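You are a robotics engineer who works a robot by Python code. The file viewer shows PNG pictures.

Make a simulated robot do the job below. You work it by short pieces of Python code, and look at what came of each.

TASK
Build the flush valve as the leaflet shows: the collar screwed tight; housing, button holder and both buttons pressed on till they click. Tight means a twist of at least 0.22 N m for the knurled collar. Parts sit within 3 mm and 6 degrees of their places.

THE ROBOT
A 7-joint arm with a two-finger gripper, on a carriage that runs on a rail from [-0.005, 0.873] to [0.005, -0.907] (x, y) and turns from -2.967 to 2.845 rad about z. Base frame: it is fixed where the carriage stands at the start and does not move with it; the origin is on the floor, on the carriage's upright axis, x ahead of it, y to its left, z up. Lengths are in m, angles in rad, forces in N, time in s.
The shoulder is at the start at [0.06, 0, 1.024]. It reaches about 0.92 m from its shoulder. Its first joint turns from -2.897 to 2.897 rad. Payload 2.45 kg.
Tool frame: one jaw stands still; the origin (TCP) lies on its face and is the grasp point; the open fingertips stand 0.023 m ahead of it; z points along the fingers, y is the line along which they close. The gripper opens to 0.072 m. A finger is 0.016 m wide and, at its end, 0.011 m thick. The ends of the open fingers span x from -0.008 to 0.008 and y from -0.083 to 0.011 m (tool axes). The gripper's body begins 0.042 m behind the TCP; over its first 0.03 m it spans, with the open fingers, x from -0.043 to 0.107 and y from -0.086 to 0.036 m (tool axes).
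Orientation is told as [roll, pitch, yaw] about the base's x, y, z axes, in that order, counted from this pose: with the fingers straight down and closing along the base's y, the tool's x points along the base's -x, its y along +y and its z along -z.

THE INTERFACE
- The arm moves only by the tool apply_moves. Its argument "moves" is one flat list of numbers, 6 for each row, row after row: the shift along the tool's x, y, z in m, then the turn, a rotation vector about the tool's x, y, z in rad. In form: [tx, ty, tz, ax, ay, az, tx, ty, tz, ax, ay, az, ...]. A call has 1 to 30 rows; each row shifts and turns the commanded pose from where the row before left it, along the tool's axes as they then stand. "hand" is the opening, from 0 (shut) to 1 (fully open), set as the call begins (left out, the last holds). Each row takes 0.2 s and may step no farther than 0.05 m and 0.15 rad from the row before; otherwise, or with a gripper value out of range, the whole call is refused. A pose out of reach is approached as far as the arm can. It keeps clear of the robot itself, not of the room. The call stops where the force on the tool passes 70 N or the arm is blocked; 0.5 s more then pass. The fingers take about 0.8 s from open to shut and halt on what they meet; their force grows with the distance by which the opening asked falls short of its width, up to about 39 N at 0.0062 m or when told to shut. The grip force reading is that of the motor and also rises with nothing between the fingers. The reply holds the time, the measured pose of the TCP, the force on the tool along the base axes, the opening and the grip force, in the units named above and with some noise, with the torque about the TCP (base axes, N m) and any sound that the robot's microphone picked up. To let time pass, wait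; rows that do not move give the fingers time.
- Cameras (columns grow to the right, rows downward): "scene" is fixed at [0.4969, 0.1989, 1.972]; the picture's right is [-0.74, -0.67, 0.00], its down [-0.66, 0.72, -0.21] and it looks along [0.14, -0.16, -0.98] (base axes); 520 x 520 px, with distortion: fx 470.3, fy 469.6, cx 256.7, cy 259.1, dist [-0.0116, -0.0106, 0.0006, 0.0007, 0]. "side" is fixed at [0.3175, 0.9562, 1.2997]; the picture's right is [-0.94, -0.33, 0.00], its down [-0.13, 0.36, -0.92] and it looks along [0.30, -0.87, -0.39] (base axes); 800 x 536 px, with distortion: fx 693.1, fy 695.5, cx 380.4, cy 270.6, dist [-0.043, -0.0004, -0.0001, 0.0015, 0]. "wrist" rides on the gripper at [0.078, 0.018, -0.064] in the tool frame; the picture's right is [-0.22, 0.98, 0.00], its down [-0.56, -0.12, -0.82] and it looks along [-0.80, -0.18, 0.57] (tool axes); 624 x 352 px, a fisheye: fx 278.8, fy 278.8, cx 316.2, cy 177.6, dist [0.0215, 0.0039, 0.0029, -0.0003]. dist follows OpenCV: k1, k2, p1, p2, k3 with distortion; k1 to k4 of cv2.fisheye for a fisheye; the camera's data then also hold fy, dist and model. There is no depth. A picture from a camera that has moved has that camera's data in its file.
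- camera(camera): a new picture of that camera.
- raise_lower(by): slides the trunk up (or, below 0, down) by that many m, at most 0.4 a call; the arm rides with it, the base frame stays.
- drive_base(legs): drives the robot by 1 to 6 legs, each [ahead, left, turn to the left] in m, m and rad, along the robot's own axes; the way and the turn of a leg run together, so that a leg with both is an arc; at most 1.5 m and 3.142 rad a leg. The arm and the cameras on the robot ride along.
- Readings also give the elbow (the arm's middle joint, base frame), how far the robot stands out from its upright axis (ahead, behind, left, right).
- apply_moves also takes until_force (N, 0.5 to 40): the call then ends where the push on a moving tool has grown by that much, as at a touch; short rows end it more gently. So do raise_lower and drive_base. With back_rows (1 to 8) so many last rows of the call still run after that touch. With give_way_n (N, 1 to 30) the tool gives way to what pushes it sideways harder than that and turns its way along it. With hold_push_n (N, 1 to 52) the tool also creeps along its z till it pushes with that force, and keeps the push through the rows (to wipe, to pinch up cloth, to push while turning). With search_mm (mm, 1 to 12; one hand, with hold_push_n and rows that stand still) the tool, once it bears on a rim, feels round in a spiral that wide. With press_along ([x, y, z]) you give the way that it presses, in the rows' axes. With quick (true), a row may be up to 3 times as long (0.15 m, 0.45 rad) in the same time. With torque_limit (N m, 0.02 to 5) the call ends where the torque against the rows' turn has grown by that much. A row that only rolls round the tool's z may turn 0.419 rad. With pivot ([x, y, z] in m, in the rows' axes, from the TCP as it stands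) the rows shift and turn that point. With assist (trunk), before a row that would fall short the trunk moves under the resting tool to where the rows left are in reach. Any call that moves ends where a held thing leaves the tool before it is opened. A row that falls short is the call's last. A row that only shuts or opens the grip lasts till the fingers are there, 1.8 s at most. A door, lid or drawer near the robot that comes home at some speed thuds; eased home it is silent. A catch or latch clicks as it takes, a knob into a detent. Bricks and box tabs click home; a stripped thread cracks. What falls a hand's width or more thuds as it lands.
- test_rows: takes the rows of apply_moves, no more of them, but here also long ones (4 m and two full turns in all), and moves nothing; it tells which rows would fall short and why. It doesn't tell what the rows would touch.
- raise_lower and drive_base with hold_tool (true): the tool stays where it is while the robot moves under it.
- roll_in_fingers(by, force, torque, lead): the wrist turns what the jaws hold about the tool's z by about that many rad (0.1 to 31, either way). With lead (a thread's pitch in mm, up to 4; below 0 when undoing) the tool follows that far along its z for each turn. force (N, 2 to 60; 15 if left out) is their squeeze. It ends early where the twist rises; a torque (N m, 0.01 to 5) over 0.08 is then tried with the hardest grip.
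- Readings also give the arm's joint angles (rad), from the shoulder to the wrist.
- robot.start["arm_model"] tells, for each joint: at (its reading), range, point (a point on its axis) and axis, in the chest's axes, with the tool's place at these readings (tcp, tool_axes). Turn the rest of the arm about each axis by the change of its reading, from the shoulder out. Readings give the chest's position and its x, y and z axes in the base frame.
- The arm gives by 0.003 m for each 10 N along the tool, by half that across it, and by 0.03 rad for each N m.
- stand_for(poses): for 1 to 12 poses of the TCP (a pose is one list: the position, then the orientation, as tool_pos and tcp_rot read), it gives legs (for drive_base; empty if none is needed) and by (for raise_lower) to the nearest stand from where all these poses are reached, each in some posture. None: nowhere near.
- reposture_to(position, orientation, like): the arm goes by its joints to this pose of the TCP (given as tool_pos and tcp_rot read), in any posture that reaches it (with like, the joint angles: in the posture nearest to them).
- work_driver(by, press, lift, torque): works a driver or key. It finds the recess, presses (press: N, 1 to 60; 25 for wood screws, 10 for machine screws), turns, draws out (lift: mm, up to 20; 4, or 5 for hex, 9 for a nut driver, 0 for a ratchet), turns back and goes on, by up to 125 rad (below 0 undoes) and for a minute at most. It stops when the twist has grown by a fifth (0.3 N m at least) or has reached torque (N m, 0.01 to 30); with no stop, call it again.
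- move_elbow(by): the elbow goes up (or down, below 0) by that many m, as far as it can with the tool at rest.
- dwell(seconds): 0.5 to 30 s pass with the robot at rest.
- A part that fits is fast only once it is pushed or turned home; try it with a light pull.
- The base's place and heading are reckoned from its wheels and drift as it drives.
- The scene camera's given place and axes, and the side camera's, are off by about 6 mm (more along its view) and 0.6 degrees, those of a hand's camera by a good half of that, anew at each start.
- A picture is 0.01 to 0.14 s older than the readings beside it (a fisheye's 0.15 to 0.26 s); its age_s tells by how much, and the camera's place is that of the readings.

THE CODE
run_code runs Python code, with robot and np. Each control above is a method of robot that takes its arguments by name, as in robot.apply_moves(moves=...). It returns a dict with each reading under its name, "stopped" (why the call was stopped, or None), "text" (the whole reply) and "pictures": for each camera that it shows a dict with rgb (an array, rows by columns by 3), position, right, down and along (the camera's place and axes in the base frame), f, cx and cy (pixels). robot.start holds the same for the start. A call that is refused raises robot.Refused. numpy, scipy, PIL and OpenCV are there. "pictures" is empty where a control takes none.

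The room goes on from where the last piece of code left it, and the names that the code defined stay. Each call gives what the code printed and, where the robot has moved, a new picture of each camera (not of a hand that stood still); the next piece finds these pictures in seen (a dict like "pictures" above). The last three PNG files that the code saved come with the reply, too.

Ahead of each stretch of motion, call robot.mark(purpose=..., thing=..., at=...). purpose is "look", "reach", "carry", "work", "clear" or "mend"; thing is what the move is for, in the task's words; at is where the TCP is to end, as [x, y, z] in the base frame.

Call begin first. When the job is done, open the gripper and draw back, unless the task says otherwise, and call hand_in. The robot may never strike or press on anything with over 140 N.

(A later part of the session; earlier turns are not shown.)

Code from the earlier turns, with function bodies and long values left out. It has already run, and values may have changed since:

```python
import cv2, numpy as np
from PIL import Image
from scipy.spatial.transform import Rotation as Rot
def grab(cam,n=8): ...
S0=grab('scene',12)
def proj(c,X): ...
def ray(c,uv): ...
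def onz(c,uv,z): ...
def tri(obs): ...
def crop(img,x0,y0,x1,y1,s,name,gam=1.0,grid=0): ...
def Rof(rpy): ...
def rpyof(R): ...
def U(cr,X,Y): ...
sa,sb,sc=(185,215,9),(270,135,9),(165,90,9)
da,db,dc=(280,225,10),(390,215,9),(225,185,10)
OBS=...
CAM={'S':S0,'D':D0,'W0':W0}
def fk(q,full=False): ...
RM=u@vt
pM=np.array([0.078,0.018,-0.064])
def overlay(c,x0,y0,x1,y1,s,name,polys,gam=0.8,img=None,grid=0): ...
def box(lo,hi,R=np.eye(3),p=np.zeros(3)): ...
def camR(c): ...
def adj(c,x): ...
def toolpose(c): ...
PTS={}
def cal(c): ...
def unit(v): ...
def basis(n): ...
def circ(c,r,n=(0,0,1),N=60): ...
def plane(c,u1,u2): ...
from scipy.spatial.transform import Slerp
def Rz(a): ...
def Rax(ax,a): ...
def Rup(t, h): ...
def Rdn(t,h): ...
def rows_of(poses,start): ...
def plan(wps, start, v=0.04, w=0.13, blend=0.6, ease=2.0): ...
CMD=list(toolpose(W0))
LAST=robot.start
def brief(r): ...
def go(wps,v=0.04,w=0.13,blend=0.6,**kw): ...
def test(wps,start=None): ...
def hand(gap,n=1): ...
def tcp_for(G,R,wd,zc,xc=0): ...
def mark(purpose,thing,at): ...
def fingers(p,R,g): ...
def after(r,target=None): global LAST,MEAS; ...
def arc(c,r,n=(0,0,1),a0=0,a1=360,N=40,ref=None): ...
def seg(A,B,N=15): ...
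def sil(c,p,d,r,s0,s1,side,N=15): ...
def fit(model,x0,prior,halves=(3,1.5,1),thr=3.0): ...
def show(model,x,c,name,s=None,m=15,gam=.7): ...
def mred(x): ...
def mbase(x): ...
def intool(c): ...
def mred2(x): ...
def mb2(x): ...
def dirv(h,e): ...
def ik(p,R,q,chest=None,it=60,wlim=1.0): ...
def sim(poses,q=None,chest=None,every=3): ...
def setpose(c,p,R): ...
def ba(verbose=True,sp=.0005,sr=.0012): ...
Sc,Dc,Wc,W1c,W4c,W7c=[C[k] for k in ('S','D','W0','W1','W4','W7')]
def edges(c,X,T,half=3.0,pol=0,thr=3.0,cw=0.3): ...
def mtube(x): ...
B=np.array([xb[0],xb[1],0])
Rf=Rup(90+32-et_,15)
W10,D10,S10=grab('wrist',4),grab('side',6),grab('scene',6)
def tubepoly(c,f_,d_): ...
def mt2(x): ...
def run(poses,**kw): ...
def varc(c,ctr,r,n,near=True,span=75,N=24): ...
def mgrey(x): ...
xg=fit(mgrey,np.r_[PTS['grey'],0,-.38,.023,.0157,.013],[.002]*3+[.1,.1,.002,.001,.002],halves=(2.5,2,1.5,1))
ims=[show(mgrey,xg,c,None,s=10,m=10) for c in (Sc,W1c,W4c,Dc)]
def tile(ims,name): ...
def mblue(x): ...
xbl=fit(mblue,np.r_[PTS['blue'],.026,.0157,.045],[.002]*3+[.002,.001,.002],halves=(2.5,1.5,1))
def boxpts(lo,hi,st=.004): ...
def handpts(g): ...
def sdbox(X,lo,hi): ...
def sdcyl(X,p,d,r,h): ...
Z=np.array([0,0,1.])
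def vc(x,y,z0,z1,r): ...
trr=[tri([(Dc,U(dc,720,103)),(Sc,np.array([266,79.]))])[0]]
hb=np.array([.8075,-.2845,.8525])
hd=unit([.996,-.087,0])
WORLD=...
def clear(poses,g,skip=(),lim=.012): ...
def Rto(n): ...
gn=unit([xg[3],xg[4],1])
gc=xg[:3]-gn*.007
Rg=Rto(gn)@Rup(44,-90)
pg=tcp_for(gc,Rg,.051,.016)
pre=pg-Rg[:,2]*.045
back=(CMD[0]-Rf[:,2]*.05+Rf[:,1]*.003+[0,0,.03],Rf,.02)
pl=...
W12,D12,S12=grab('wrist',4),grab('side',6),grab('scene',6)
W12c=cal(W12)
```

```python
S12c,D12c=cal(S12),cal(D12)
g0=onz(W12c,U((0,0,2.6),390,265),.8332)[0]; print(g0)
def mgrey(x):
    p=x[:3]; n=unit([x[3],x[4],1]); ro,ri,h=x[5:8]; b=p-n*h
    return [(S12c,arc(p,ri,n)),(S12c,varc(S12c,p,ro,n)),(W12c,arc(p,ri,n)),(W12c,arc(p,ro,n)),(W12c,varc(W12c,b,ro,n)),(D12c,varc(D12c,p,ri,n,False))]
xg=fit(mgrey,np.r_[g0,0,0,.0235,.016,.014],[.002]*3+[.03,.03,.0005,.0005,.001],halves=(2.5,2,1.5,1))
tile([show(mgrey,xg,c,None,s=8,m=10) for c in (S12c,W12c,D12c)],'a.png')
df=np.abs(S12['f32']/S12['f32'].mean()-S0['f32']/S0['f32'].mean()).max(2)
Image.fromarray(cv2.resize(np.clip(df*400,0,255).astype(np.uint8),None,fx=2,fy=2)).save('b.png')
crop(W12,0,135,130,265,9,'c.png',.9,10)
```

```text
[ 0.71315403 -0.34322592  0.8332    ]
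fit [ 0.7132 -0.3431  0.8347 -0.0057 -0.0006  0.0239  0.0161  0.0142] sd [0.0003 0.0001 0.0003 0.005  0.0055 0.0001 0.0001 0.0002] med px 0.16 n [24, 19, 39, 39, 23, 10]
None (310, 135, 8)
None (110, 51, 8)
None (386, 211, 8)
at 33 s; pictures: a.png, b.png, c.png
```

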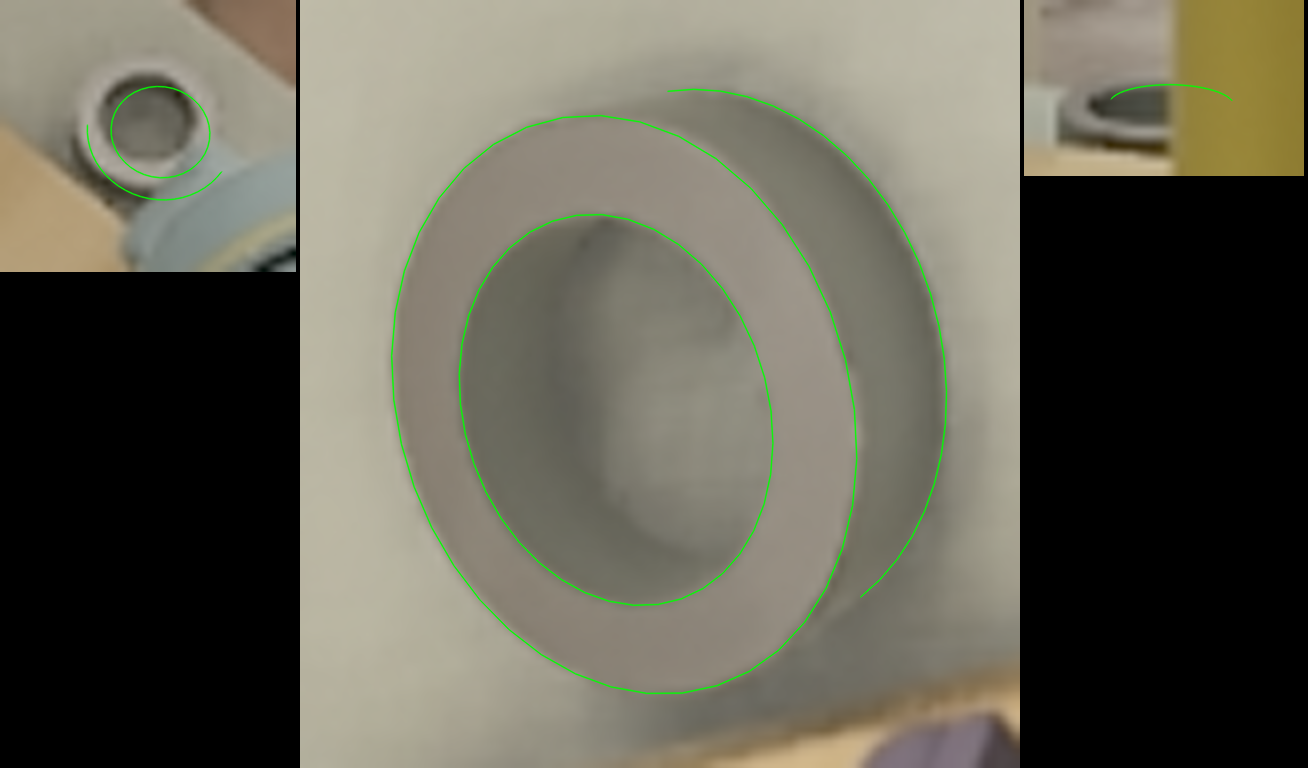

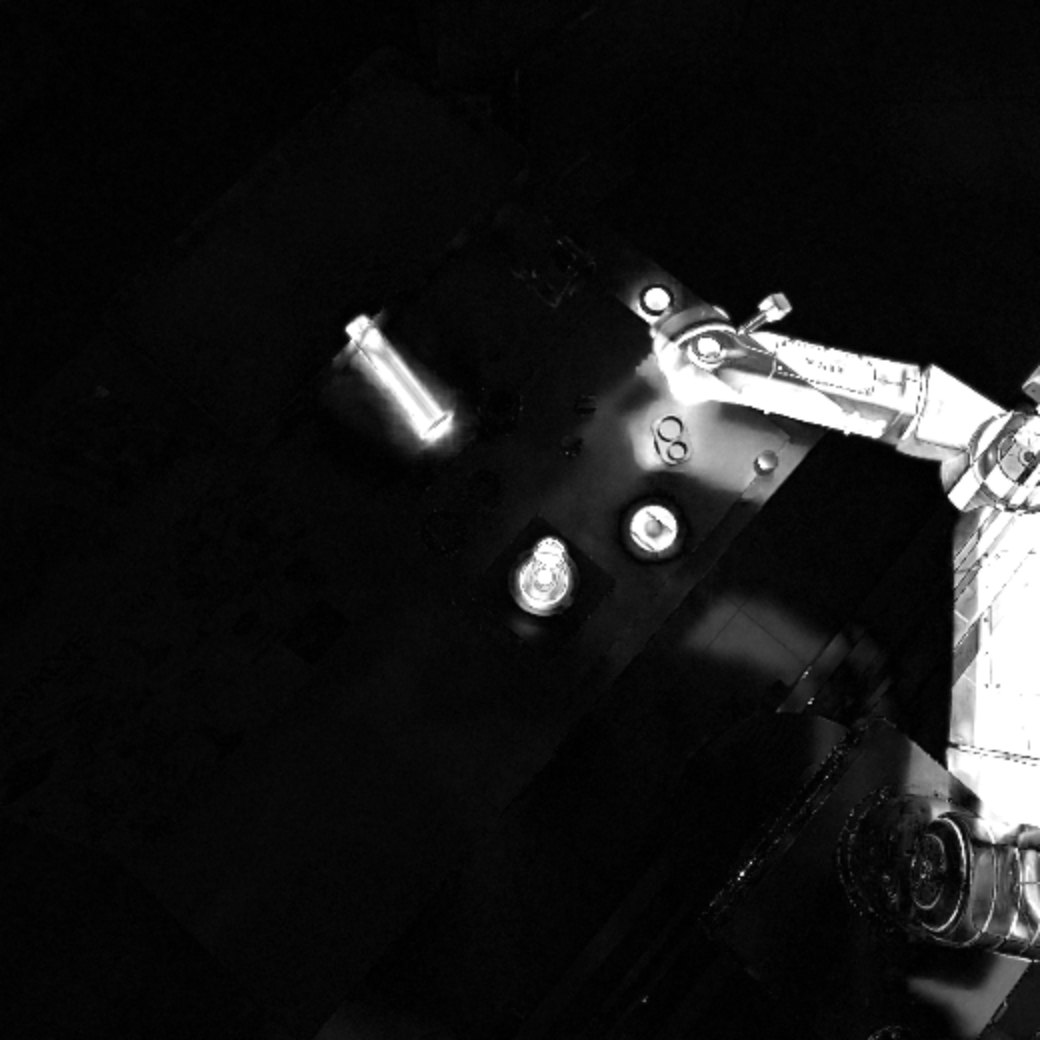

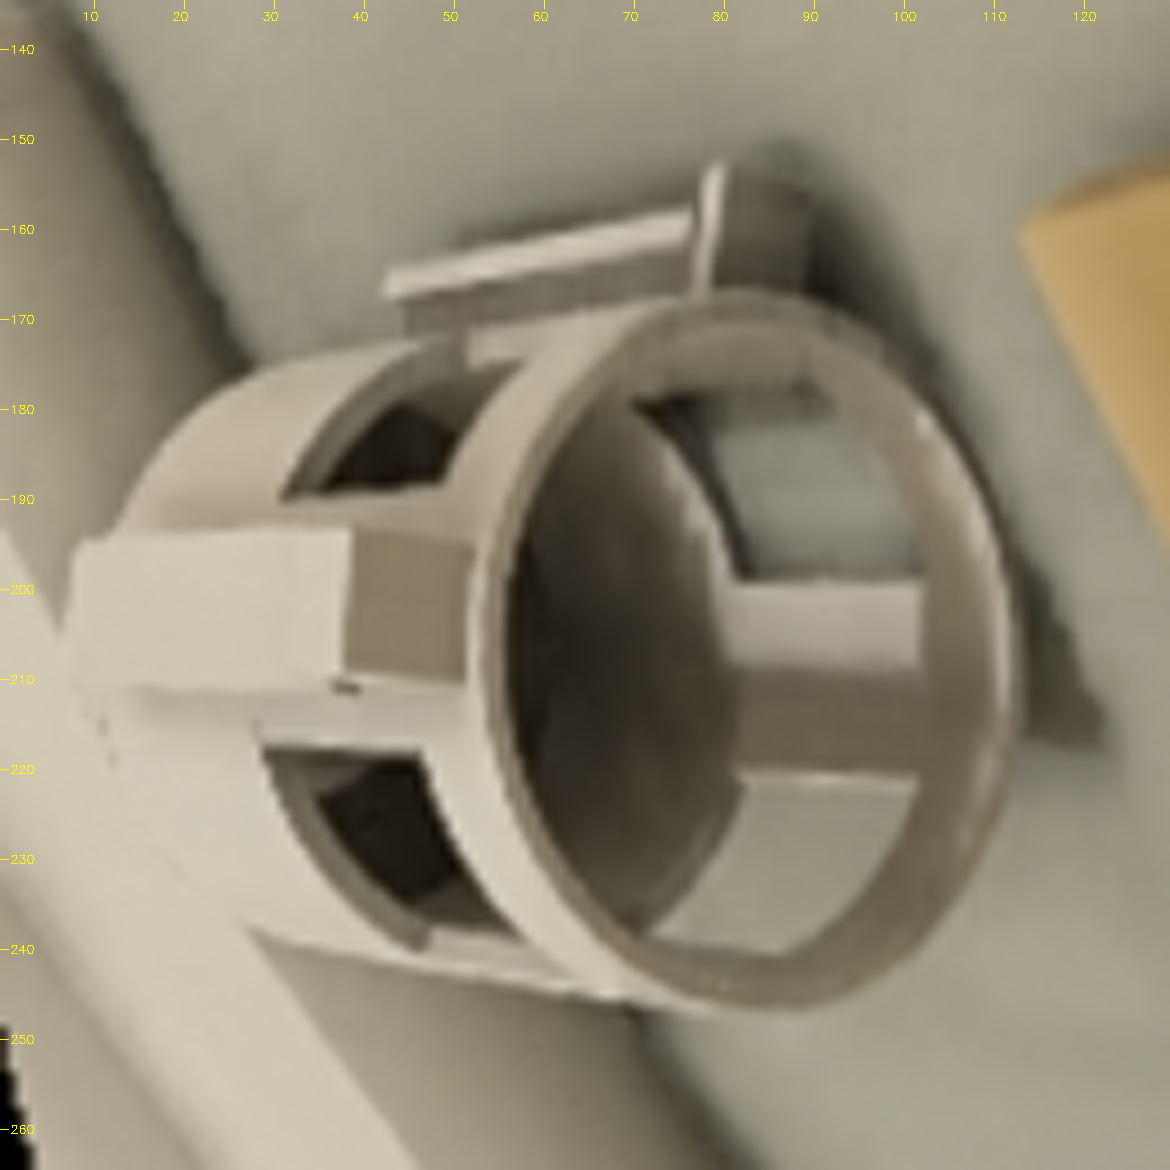

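```python
def ctr_px(c,X0,r,n=Z,halves=(4,2,1),a0=0,a1=360):
    # image place of a circle's centre, found by a one-view fit
    x=fit(lambda x:[(c,arc(x,r,n,a0,a1))],X0,[.004]*3,halves=halves); return proj(c,x)[0]
gS=onz(S12c,U((310,135,8),152,120),.8332)[0]; print(gS)
CAM['W12']=W12; CAM['W10']=W10; W10c=cal(W10)
OBS['grey2']=[('S',ctr_px(S12c,gS,.016,halves=(1.5,1))),('W12',ctr_px(W12c,g0,.016))]
OBS['Bfr'].append(('W12',U((0,135,9),1015,232)))
tile([crop(W12,520,70,570,120,10,None,.9,10),crop(W12,510,145,580,215,10,None,.9,10)],'a.png')
overlay(W10c,380,100,624,300,6,'b.png',[np.array([v]) for v in PTS.values()],grid=10)
```

```text
[ 0.71829251 -0.34518646  0.8332    ]
fit [ 0.7201 -0.3452  0.8321] sd [0.0008 0.0018 0.0037] med px 0.09 n [40]
fit [ 0.7119 -0.3431  0.8363] sd [0.0004 0.0001 0.0005] med px 0.13 n [39]
at 33 s; pictures: a.png, b.png
```

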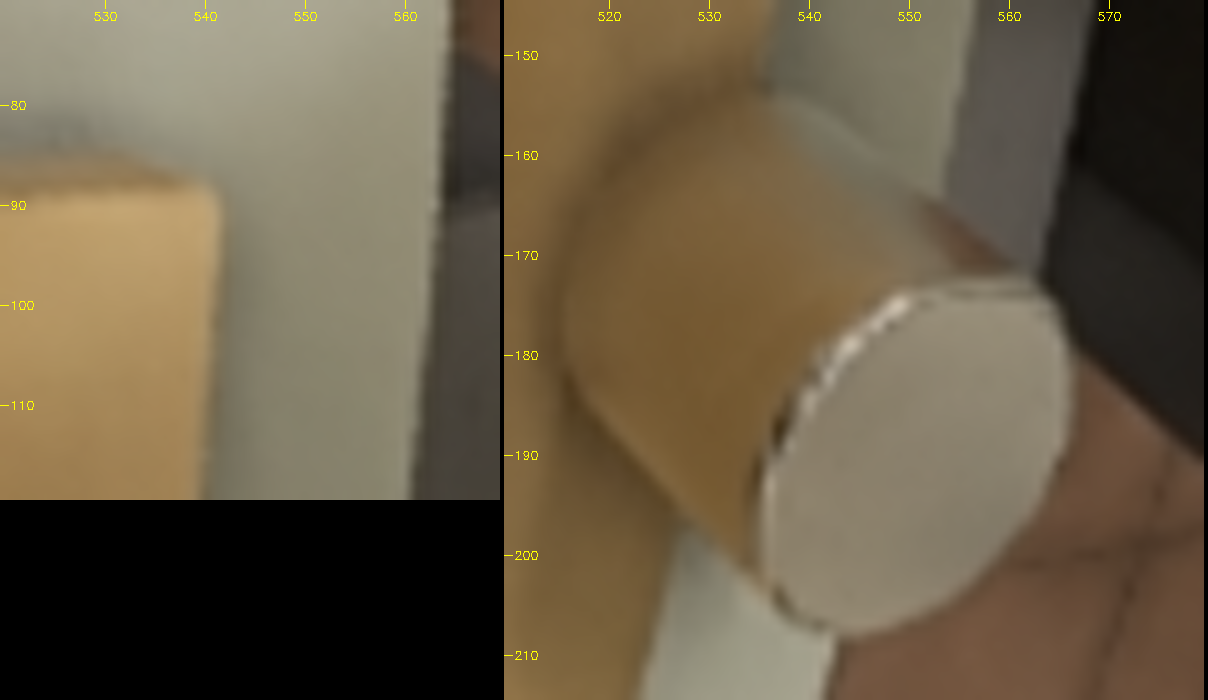

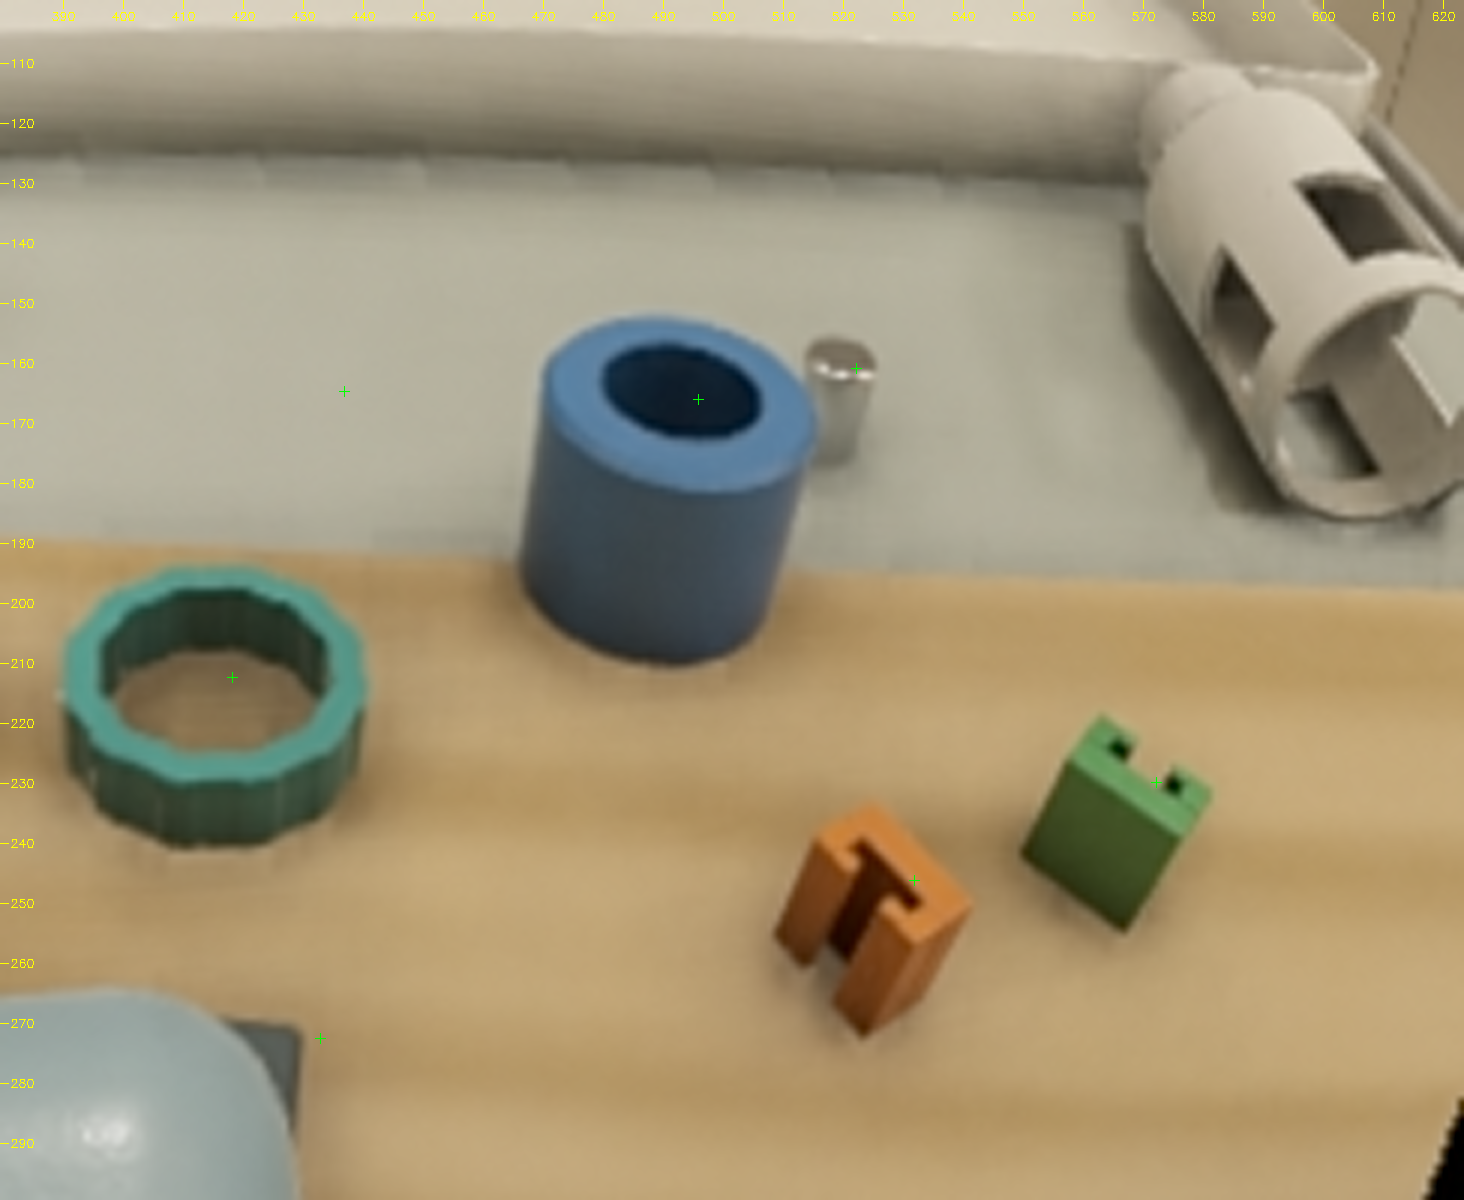

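```python
b10=(380,100,6)
OBS['Bnr'].append(('W12',U((520,70,10),223,187))); OBS['bigb'].append(('W12',U((510,145,10),916-504,456)))
for k,u in dict(blue=U(b10,682,389),smallb=U(b10,840,358),collar=U(b10,215,670),orange=U(b10,894,870),green=U(b10,1141,777),Pfr=U(b10,303,1027)).items(): OBS[k].append(('W10',u))
C=ba(sp=.0012,sr=.0025)
```

```text
Bnl [0.4695 0.1256 0.8316] [0.7 0.9 0.6] {'S': (-0.2, -0.0), 'D': (-0.1, -0.3), 'W0': (0.1, -0.4)}
Bfl [0.768  0.127  0.8316] [0.8 0.9 0.6] {'S': (0.2, -0.3), 'W0': (-0.0, -0.4), 'W7': (-0.2, -0.0)}
Bnr [ 0.4736 -0.3141  0.8316] [0.7 0.8 0.6] {'S': (0.4, 0.1), 'W0': (-0.1, 0.2), 'W7': (0.0, -0.5), 'W12': (0.1, 0.1)}
Bfr [ 0.7718 -0.3114  0.8316] [0.8 0.8 0.6] {'S': (-0.4, -0.2), 'D': (-0.3, -0.4), 'W0': (-0.0, -0.1), 'W4': (-0.2, -0.3), 'W12': (0.1, -0.0)}
Pnl [0.5157 0.1055 0.8452] [0.6 0.8 0.6] {'S': (-0.1, 0.1), 'D': (-0.1, -0.1), 'W0': (0.4, -0.2), 'W1': (-0.2, -0.1)}
Pfl [0.643  0.1053 0.8451] [0.7 0.9 0.6] {'S': (0.1, 0.0), 'D': (-0.1, -0.0)}
Pnr [ 0.5165 -0.023   0.8451] [0.6 0.7 0.6] {'S': (-0.0, -0.0), 'D': (0.2, -0.1), 'W0': (0.1, 0.2)}
Pfr [ 0.644  -0.0218  0.8451] [0.6 0.6 0.6] {'S': (0.1, 0.1), 'W0': (-0.6, 0.1), 'W1': (0.1, 0.1), 'W10': (-0.1, 0.1)}
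pin [0.5799 0.042  0.9131] [0.6 0.6 0.6] {'S': (-0.2, 0.2), 'D': (0.1, 0.0), 'W0': (-0.0, 0.1), 'W1': (-0.1, 0.0)}
red [ 0.5261 -0.1038  0.8443] [0.5 0.6 0.7] {'S': (-0.1, -0.1), 'D': (-0.1, 0.1), 'W0': (0.3, 0.2), 'W1': (-0.1, -0.0)}
blue [ 0.7672 -0.0899  0.8765] [0.6 0.6 0.6] {'S': (-0.1, 0.2), 'D': (-0.4, 0.2), 'W0': (0.1, 0.0), 'W7': (0.3, 0.1), 'W4': (0.2, 0.1), 'W10': (-0.1, 0.2)}
collar [ 0.7146 -0.0023  0.8497] [0.7 0.6 0.7] {'S': (0.1, 0.2), 'D': (0.3, 0.5), 'W0': (-0.4, 0.3), 'W1': (0.1, 0.1), 'W10': (0.0, -0.1)}
oring [0.7142 0.0724 0.8421] [0.7 0.8 0.8] {'S': (0.2, 0.0), 'D': (-0.0, 0.1), 'W0': (0.0, 0.2)}
bigb [ 0.476  -0.2595  0.8574] [0.6 0.7 0.6] {'S': (-0.1, 0.1), 'D': (-0.3, -0.0), 'W0': (0.2, -0.1), 'W1': (-0.2, 0.0), 'W12': (-0.0, -0.1)}
smallb [ 0.8286 -0.1454  0.8446] [0.7 0.7 0.7] {'S': (-0.2, -0.3), 'D': (0.7, -0.5), 'W0': (0.1, -0.2), 'W1': (-0.1, 0.2), 'W7': (-0.3, -0.1), 'W10': (0.1, 0.2)}
Tnr [ 0.4453 -0.393   0.819 ] [0.9 1.6 1.3] {'S': (-0.1, -0.1), 'D': (0.1, -0.0)}
hbig [ 0.592  -0.2121  0.86  ] [0.6 0.7 0.6] {'S': (0.2, -0.7), 'D': (-0.0, 0.2), 'W0': (0.2, 0.1), 'W7': (-0.1, -0.0), 'W4': (-0.1, -0.0)}
hsmall [ 0.5676 -0.1958  0.8593] [0.5 0.7 0.6] {'S': (-0.0, -0.2), 'D': (-0.1, 0.2), 'W0': (-0.2, 0.1), 'W7': (0.0, 0.3), 'W4': (0.1, -0.1)}
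orange [ 0.6702 -0.1158  0.8569] [0.5 0.6 0.6] {'S': (0.1, -0.3), 'D': (0.1, 0.1), 'W0': (0.2, -0.1), 'W1': (1.3, 0.2), 'W7': (0.1, -0.2), 'W4': (-0.1, -0.1), 'W10': (0.3, 0.0)}
green [ 0.6917 -0.1675  0.8568] [0.6 0.6 0.6] {'S': (0.3, 0.0), 'D': (-0.0, 0.4), 'W0': (-0.8, -0.1), 'W1': (-0.1, -0.3), 'W7': (-0.1, 0.2), 'W4': (0.1, 0.3), 'W10': (-0.1, -0.4)}
flange [ 0.8108 -0.0224  0.8449] [0.7 0.7 0.7] {'D': (-0.0, -0.1), 'W0': (0.0, -0.0), 'W1': (0.0, -0.1), 'S': (-0.0, -0.0), 'W4': (-0.0, -0.0)}
grey [ 0.6265 -0.3343  0.8391] [0.8 1.2 0.9] {'S': (-0.0, 0.1), 'W1': (-0.1, -0.2), 'W4': (0.1, 0.3)}
grey2 [ 0.7184 -0.3432  0.8272] [1.1 0.8 1.3] {'S': (-0.0, 1.7), 'W12': (-0.1, -0.1)}
cal [ 0.0021 -0.0023  0.0042  0.0053  0.0075  0.0026  0.0017  0.001  -0.001  -0.0005  0.001   0.0056 -0.0038 -0.0041 -0.0011 -0.0023 -0.0035 -0.0057  0.0075  0.0219 -0.0313] sd [0.0037 0.0038 0.0022 0.0033 0.0032 0.0019 0.0022 0.0017 0.0021 0.0015 0.0019 0.0014 0.0003 0.0005 0.0005 0.0016 0.0016 0.0016 0.0002 0.0006 0.0006] cost 71.84006012271432
W0 [ 0.0007 -0.0001  0.0015] [ 0.0003  0.0002 -0.0005]
W1 [-0.0015  0.0004  0.0003] [-0.0007 -0.0005  0.0002]
W7 [0.0007 0.0001 0.0015] [ 0.0048 -0.0018  0.002 ]
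W4 [-0.0001  0.0006  0.0009] [-0.0015 -0.0004  0.0005]
W12 [-0.0005 -0.0002 -0.0003] [-0.0007  0.0012 -0.0018]
W10 [-0.0004 -0.0016  0.0001] [-0.0019  0.0021 -0.0009]
[array([ 0.8, -0.6]), array([ 0.4, -0.3]), array([ 0.2, -0.3]), array([-0.3, -0.2])]
[array([-0.7,  0. ]), array([ 0.3, -1. ]), array([ 0.5, -0. ]), array([-1. ,  0.5]), array([ 0.9, -0.6]), array([0.3, 0.2])]
at 33 s; pictures: none, as the robot has not moved
```

```python
for cam in ('wrist','scene'):
    for i in range(4):
        c=robot.camera(camera=cam)['pictures'][cam]; cc=cal(c)
        u=ctr_px(cc,[.7132,-.3431,.834] if cam=='wrist' else [.72,-.345,.833],.016,halves=(6,3,1) if cam=='wrist' else (2,1)); print(cam,c['age_s'],u,onz(cc,u,.8336))
tile([crop(grab('wrist',2),100,40,220,160,6,None,.9,10),crop(grab('scene',2),305,125,355,175,12,None,.9,10)],'a.png')
```

```text
fit [ 0.7119 -0.343   0.8358] sd [0.0004 0.0001 0.0004] med px 0.11 n [39]
wrist 0.202 [148.11302451 102.31630151] [[ 0.7138815 -0.3428824  0.8336   ]]
fit [ 0.7121 -0.343   0.8357] sd [0.0004 0.0001 0.0004] med px 0.12 n [39]
wrist 0.202 [148.12358608 102.36261131] [[ 0.71388579 -0.34285176  0.8336    ]]
fit [ 0.712  -0.343   0.8358] sd [0.0004 0.0001 0.0004] med px 0.12 n [39]
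wrist 0.202 [148.11790206 102.3380153 ] [[ 0.71388357 -0.34286805  0.8336    ]]
fit [ 0.7119 -0.343   0.8359] sd [0.0004 0.0001 0.0004] med px 0.11 n [40]
wrist 0.202 [148.12762411 102.36749554] [[ 0.71388387 -0.34284788  0.8336    ]]
fit [ 0.7206 -0.3447  0.8317] sd [0.0008 0.0018 0.0038] med px 0.09 n [40]
scene 0.039 [327.91402271 149.25580844] [[ 0.72025618 -0.34386345  0.8336    ]]
fit [ 0.7206 -0.3447  0.8318] sd [0.0008 0.0018 0.0037] med px 0.09 n [40]
scene 0.039 [327.91991206 149.25998213] [[ 0.72023713 -0.3438647   0.8336    ]]
fit [ 0.7206 -0.3447  0.8319] sd [0.0008 0.0018 0.0037] med px 0.1 n [40]
scene 0.039 [327.92925734 149.25823399] [[ 0.72022215 -0.34388492  0.8336    ]]
fit [ 0.7206 -0.3448  0.8316] sd [0.0008 0.0018 0.0039] med px 0.1 n [40]
scene 0.039 [327.93642865 149.27064368] [[ 0.72018558 -0.34387047  0.8336    ]]
at 33 s; pictures: a.png
```

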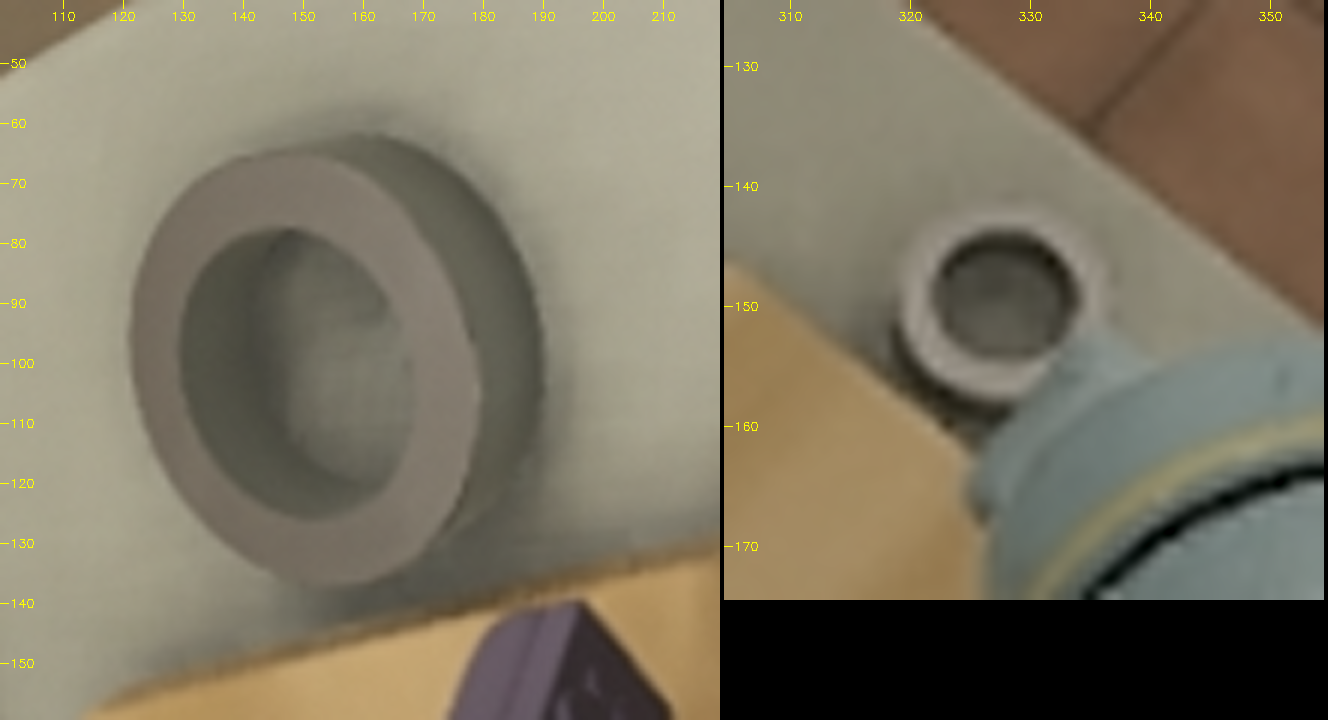

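```python
del OBS['grey2']; del PTS['grey2']
r=robot.dwell(seconds=0.6); brief(r)
W13,S13,D13=grab('wrist',3),grab('scene',4),grab('side',3)
tile([crop(W13,60,40,220,200,5,None,.9,10),crop(S13,280,105,355,180,10,None,.9,10)],'a.png')
```

```text
time_s: 33.8 | tool_pos: [0.6026, -0.3057, 0.8868] | tcp_rot: [0.005, 0.464, 1.573] | wrist_force: [-0.3, 0.4, -0.1] | mean force: [-0.03, -0.09, -0.01] | moment: [-0.02, -0.01, 0.02] | finger_gap: 0.0578 | grasp_force: 0.0 | joint angles: [1.049, 1.485, 1.531, 1.506, 1.997, -2.164, 2.751] | chest position: [-0.0003, -0.0006, 1.0244]
at 34 s; pictures: scene, wrist, side, a.png
```

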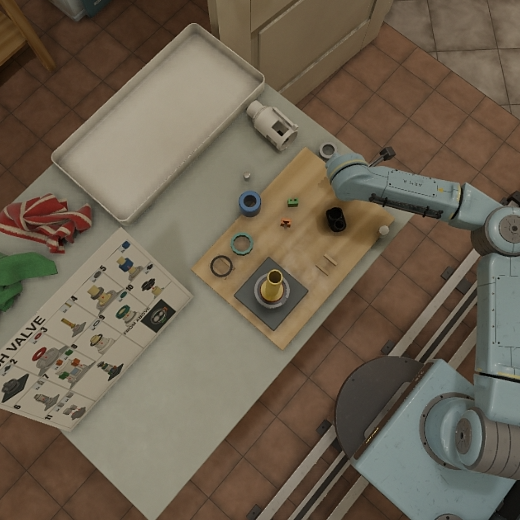

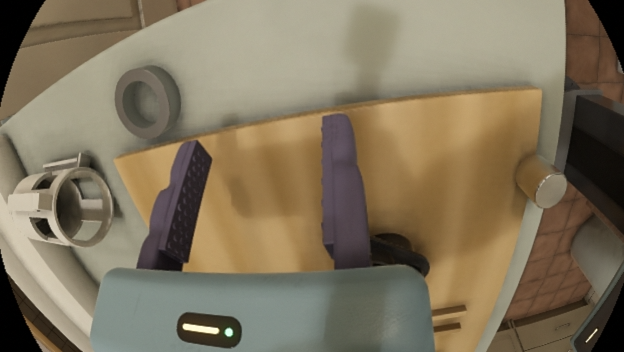

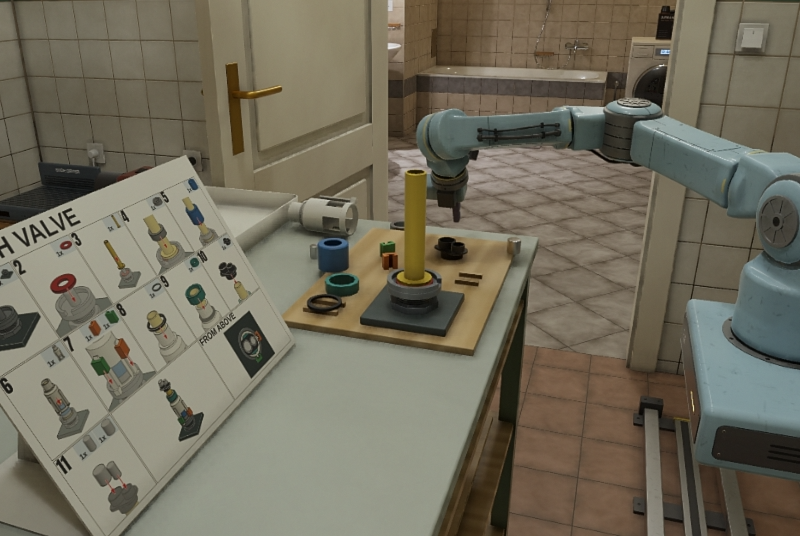

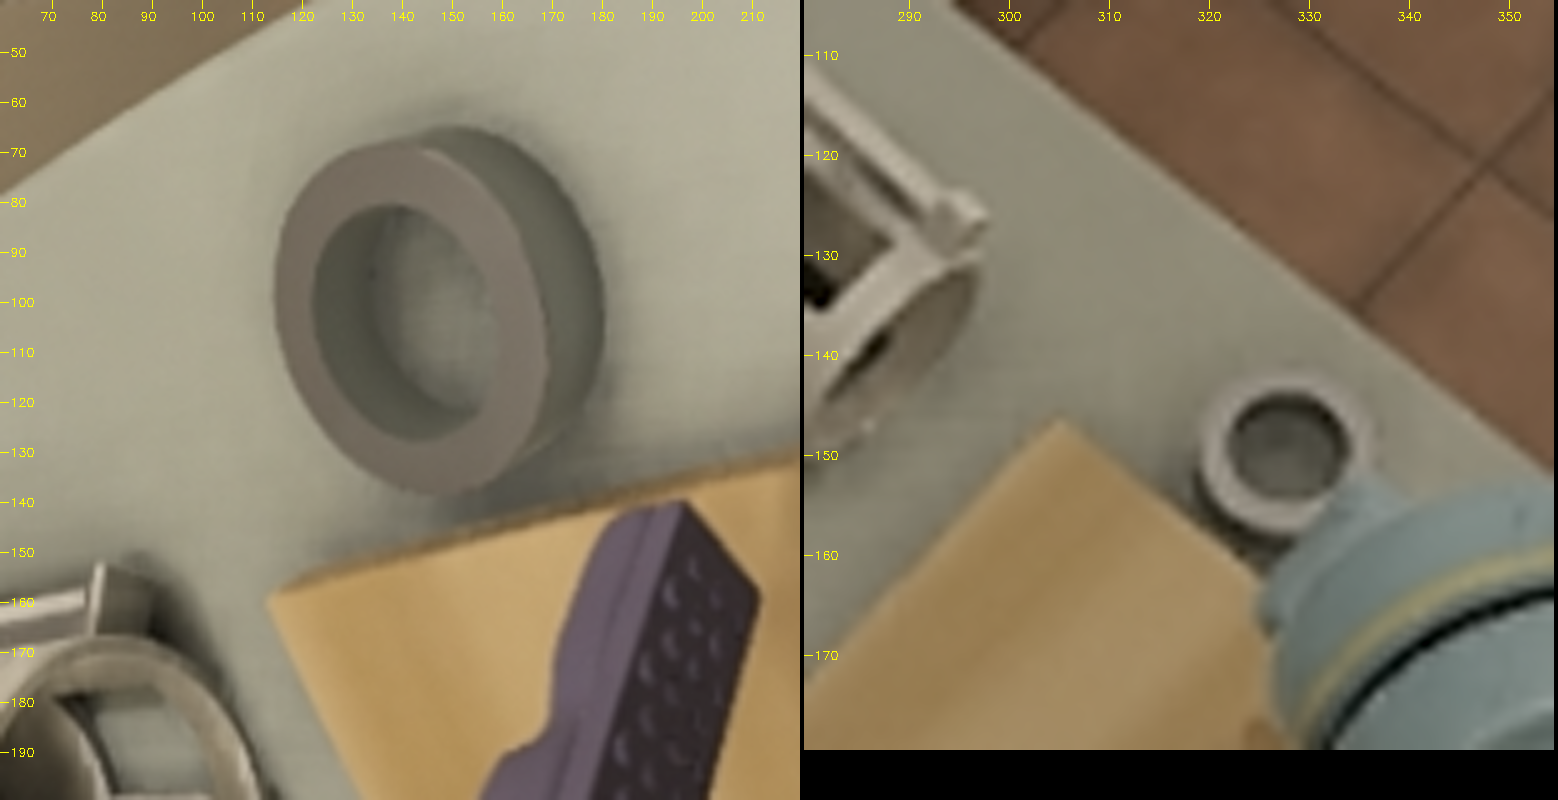

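```python
C=ba(False,sp=.0012,sr=.0025)
Sc,Dc,Wc,W1c,W4c,W7c,W10c,W12c=[C[k] for k in ('S','D','W0','W1','W4','W7','W10','W12')]
def resync(k=0.7):
    m=(MEAS[0]+np.array(LAST['tool_pos'])+[.0002,.0005,.0005])/2; CMD[0]=CMD[0]+k*(m-CMD[0])
resync(.8)
Wx,Sx=cal(W13),cal(S13)
def mgrey(x):
    p=x[:3]; n=Z; ro,ri,h=x[3:6]; b=p-n*h
    return [(Sx,arc(p,ri,n)),(Wx,arc(p,ri,n)),(Wx,arc(p,ro,n)),(Wx,varc(Wx,b,ro,n))]
xg=fit(mgrey,[.7202,-.3435,.834,.024,.016,.014],[.002]*3+[.0005,.0005,.001],halves=(2.5,1.5,1))
Rg=Rup(44,-90); gc=np.array([xg[0],xg[1],.8325]); pg=tcp_for(gc,Rg,.048+.004,.016); pre=pg-Rg[:,2]*.012+[0,0,.012]
pl=plan([(pre+[0,.012,.025],Rg),(pre,Rg,.012)],CMD,v=.035); clear(pl+[(pg,Rg)],.058); test([(pre,Rg),(pg,Rg)])
mark('reach','grey ring',pg)
run(pl)
W14=grab('wrist',4); Wx=cal(W14)
def mgrey(x):
    p=x[:3]; n=Z; ro,ri,h=xg[3:6]; b=p-n*h
    return [(Wx,arc(p,ri,n)),(Wx,arc(p,ro,n,-170,10)),(Wx,varc(Wx,b,ro,n))]
xg2=fit(mgrey,xg[:3],[.002]*3,halves=(4,2,1)); show(mgrey,xg2,Wx,'a.png',m=40)
```

```text
cal [ 0.0016 -0.0004  0.0039  0.007   0.0078  0.0024  0.0016  0.0009 -0.0011 -0.0006  0.0011  0.0056 -0.0038 -0.0042 -0.0011 -0.0024 -0.0036 -0.0058  0.0075  0.0219 -0.0313] sd [0.0036 0.0037 0.0022 0.0032 0.0031 0.0019 0.0022 0.0017 0.0021 0.0015 0.0019 0.0014 0.0003 0.0005 0.0005 0.0016 0.0016 0.0016 0.0002 0.0006 0.0006] cost 62.761779191169914
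W0 [ 0.0008 -0.0002  0.0015] [ 0.0005  0.0003 -0.0005]
W1 [-0.0015  0.0004  0.0004] [-0.0007 -0.0004  0.0001]
W7 [ 0.0008 -0.      0.0016] [ 0.0047 -0.0018  0.0018]
W4 [-0.0001  0.0006  0.0009] [-0.0014 -0.0003  0.0005]
W12 [-0.0007 -0.0001 -0.0005] [-0.0004  0.0008 -0.0013]
W10 [-0.0005 -0.0016  0.0001] [-0.0019  0.0021 -0.001 ]
[array([ 0.8, -0.6]), array([ 0.4, -0.3]), array([ 0.2, -0.3]), array([-0.3, -0.2])]
[array([-0.7,  0. ]), array([ 0.3, -1. ]), array([ 0.5, -0. ]), array([-1. ,  0.5]), array([ 0.9, -0.6]), array([0.3, 0.2])]
fit [ 0.7202 -0.3435  0.8354  0.0236  0.0159  0.0142] sd [0.0002 0.     0.0002 0.0001 0.0001 0.0002] med px 0.12 n [40, 37, 39, 22]
{'fix-table': (2.7, 7), 'mov-table': (2.7, 7)}
every row is in reach
time_s: 35.6 | tool_pos: [0.6933, -0.3249, 0.8643] | tcp_rot: [0.001, 0.768, 1.57] | wrist_force: [0.0, -1.4, -0.1] | moment: [-0.01, 0.02, 0.01] | finger_gap: 0.0578 | grasp_force: 0.0 | joint angles: [0.785, 1.553, 1.447, 1.1, 1.639, -2.117, 2.597] | joints allow a turn about the tool's z of: [0.349, -5.585] | chest position: [-0.0002, -0.0006, 1.024]
  meas [ 0.694  -0.3235  0.8648] err mm [-0.2  0.6  0.1] deg [ 0.05 -0.01 -0.27]
fit [ 0.7213 -0.3431  0.8331] sd [0.0001 0.     0.0002] med px 0.21 n [40, 37, 15]
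a.png (190, 39, 5)
at 36 s; pictures: scene, wrist, side, a.png
```

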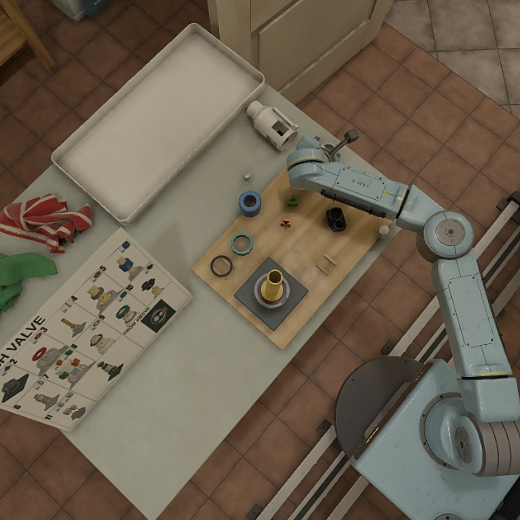

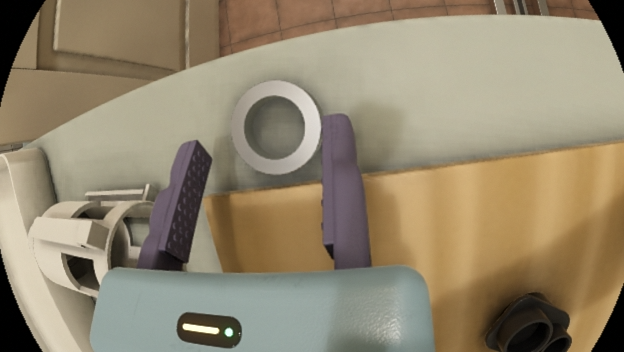

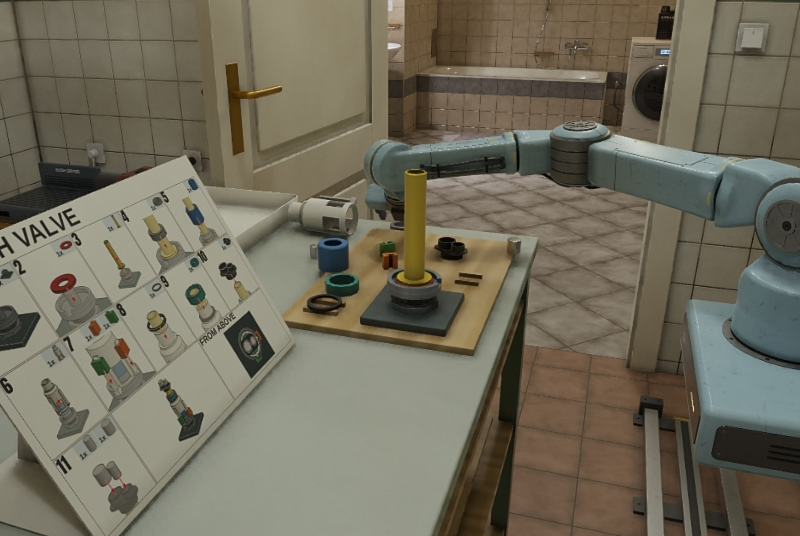

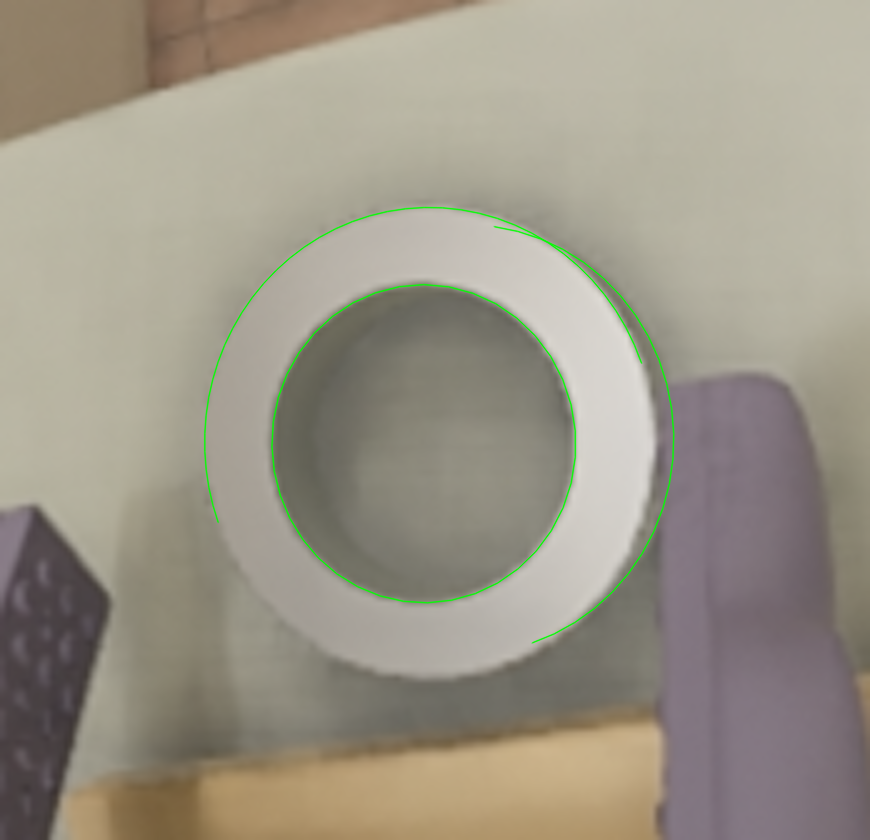

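```python
gc=np.array([.7212,-.3437,.832]); pg=tcp_for(gc,Rg,.0472+.003,.016)
go([(pg,Rg)],v=.006,blend=0,until_force=5)
hand(.041,1)
W15=grab('wrist',4); Tx=intool(W15); nT=Rg.T@Z
def mg3(x):
    p=x[:3]; n=unit(nT+x[3]*np.cross(nT,[0,1,0])+[0,x[4],0]); return [(Tx,arc(p,.016,n)),(Tx,arc(p,.0237,n,-60,60,ref=(1,0,0))),(Tx,arc(p,.0237,n,120,240,ref=(1,0,0)))]
x0=np.array([0,-.0234,.016])+nT*.002; print(x0)
xh=fit(mg3,np.r_[x0,0,0],[.002]*3+[.005,.005],halves=(4,2,1)); show(mg3,xh,Tx,'a.png',m=40)
crop(W14,10,160,170,320,8,'b.png',.9,10)
```

```text
time_s: 37.0 | tool_pos: [0.695, -0.3316, 0.8436] | tcp_rot: [0.001, 0.768, 1.57] | wrist_force: [0.5, -0.3, 0.3] | moment: [0.03, 0.0, -0.01] | finger_gap: 0.0578 | grasp_force: 0.1 | joint angles: [0.777, 1.597, 1.457, 1.054, 1.571, -2.073, 2.553] | joints allow a turn about the tool's z of: [0.349, -5.411] | chest position: [-0.0003, -0.0006, 1.0244]
  meas [ 0.6971 -0.3313  0.8439] err mm [1.  1.3 0.4] deg [ 0.02  0.01 -0.27]
time_s: 38.2 | tool_pos: [0.695, -0.3317, 0.8438] | tcp_rot: [0.001, 0.767, 1.57] | wrist_force: [0.1, 0.7, 0.2] | mean force: [0.17, 0.07, -0.02] | moment: [0.01, 0.03, 0.01] | finger_gap: 0.0459 | grasp_force: 30.0 | joint angles: [0.777, 1.597, 1.457, 1.054, 1.573, -2.073, 2.552] | joints allow a turn about the tool's z of: [0.349, -5.411] | chest position: [-0.0002, -0.0006, 1.0244]
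  meas [ 0.6972 -0.3314  0.8442] err mm [1.1 1.1 0.7] deg [ 0.05  0.06 -0.26]
[ 0.00138932 -0.0234      0.01456132]
fit [ 0.001  -0.024   0.0154  0.0166  0.0021] sd [0.0001 0.     0.0001 0.006  0.0051] med px 0.13 n [40, 39, 40]
a.png (181, 50, 5)
at 38 s; pictures: scene, wrist, side, a.png, b.png
```

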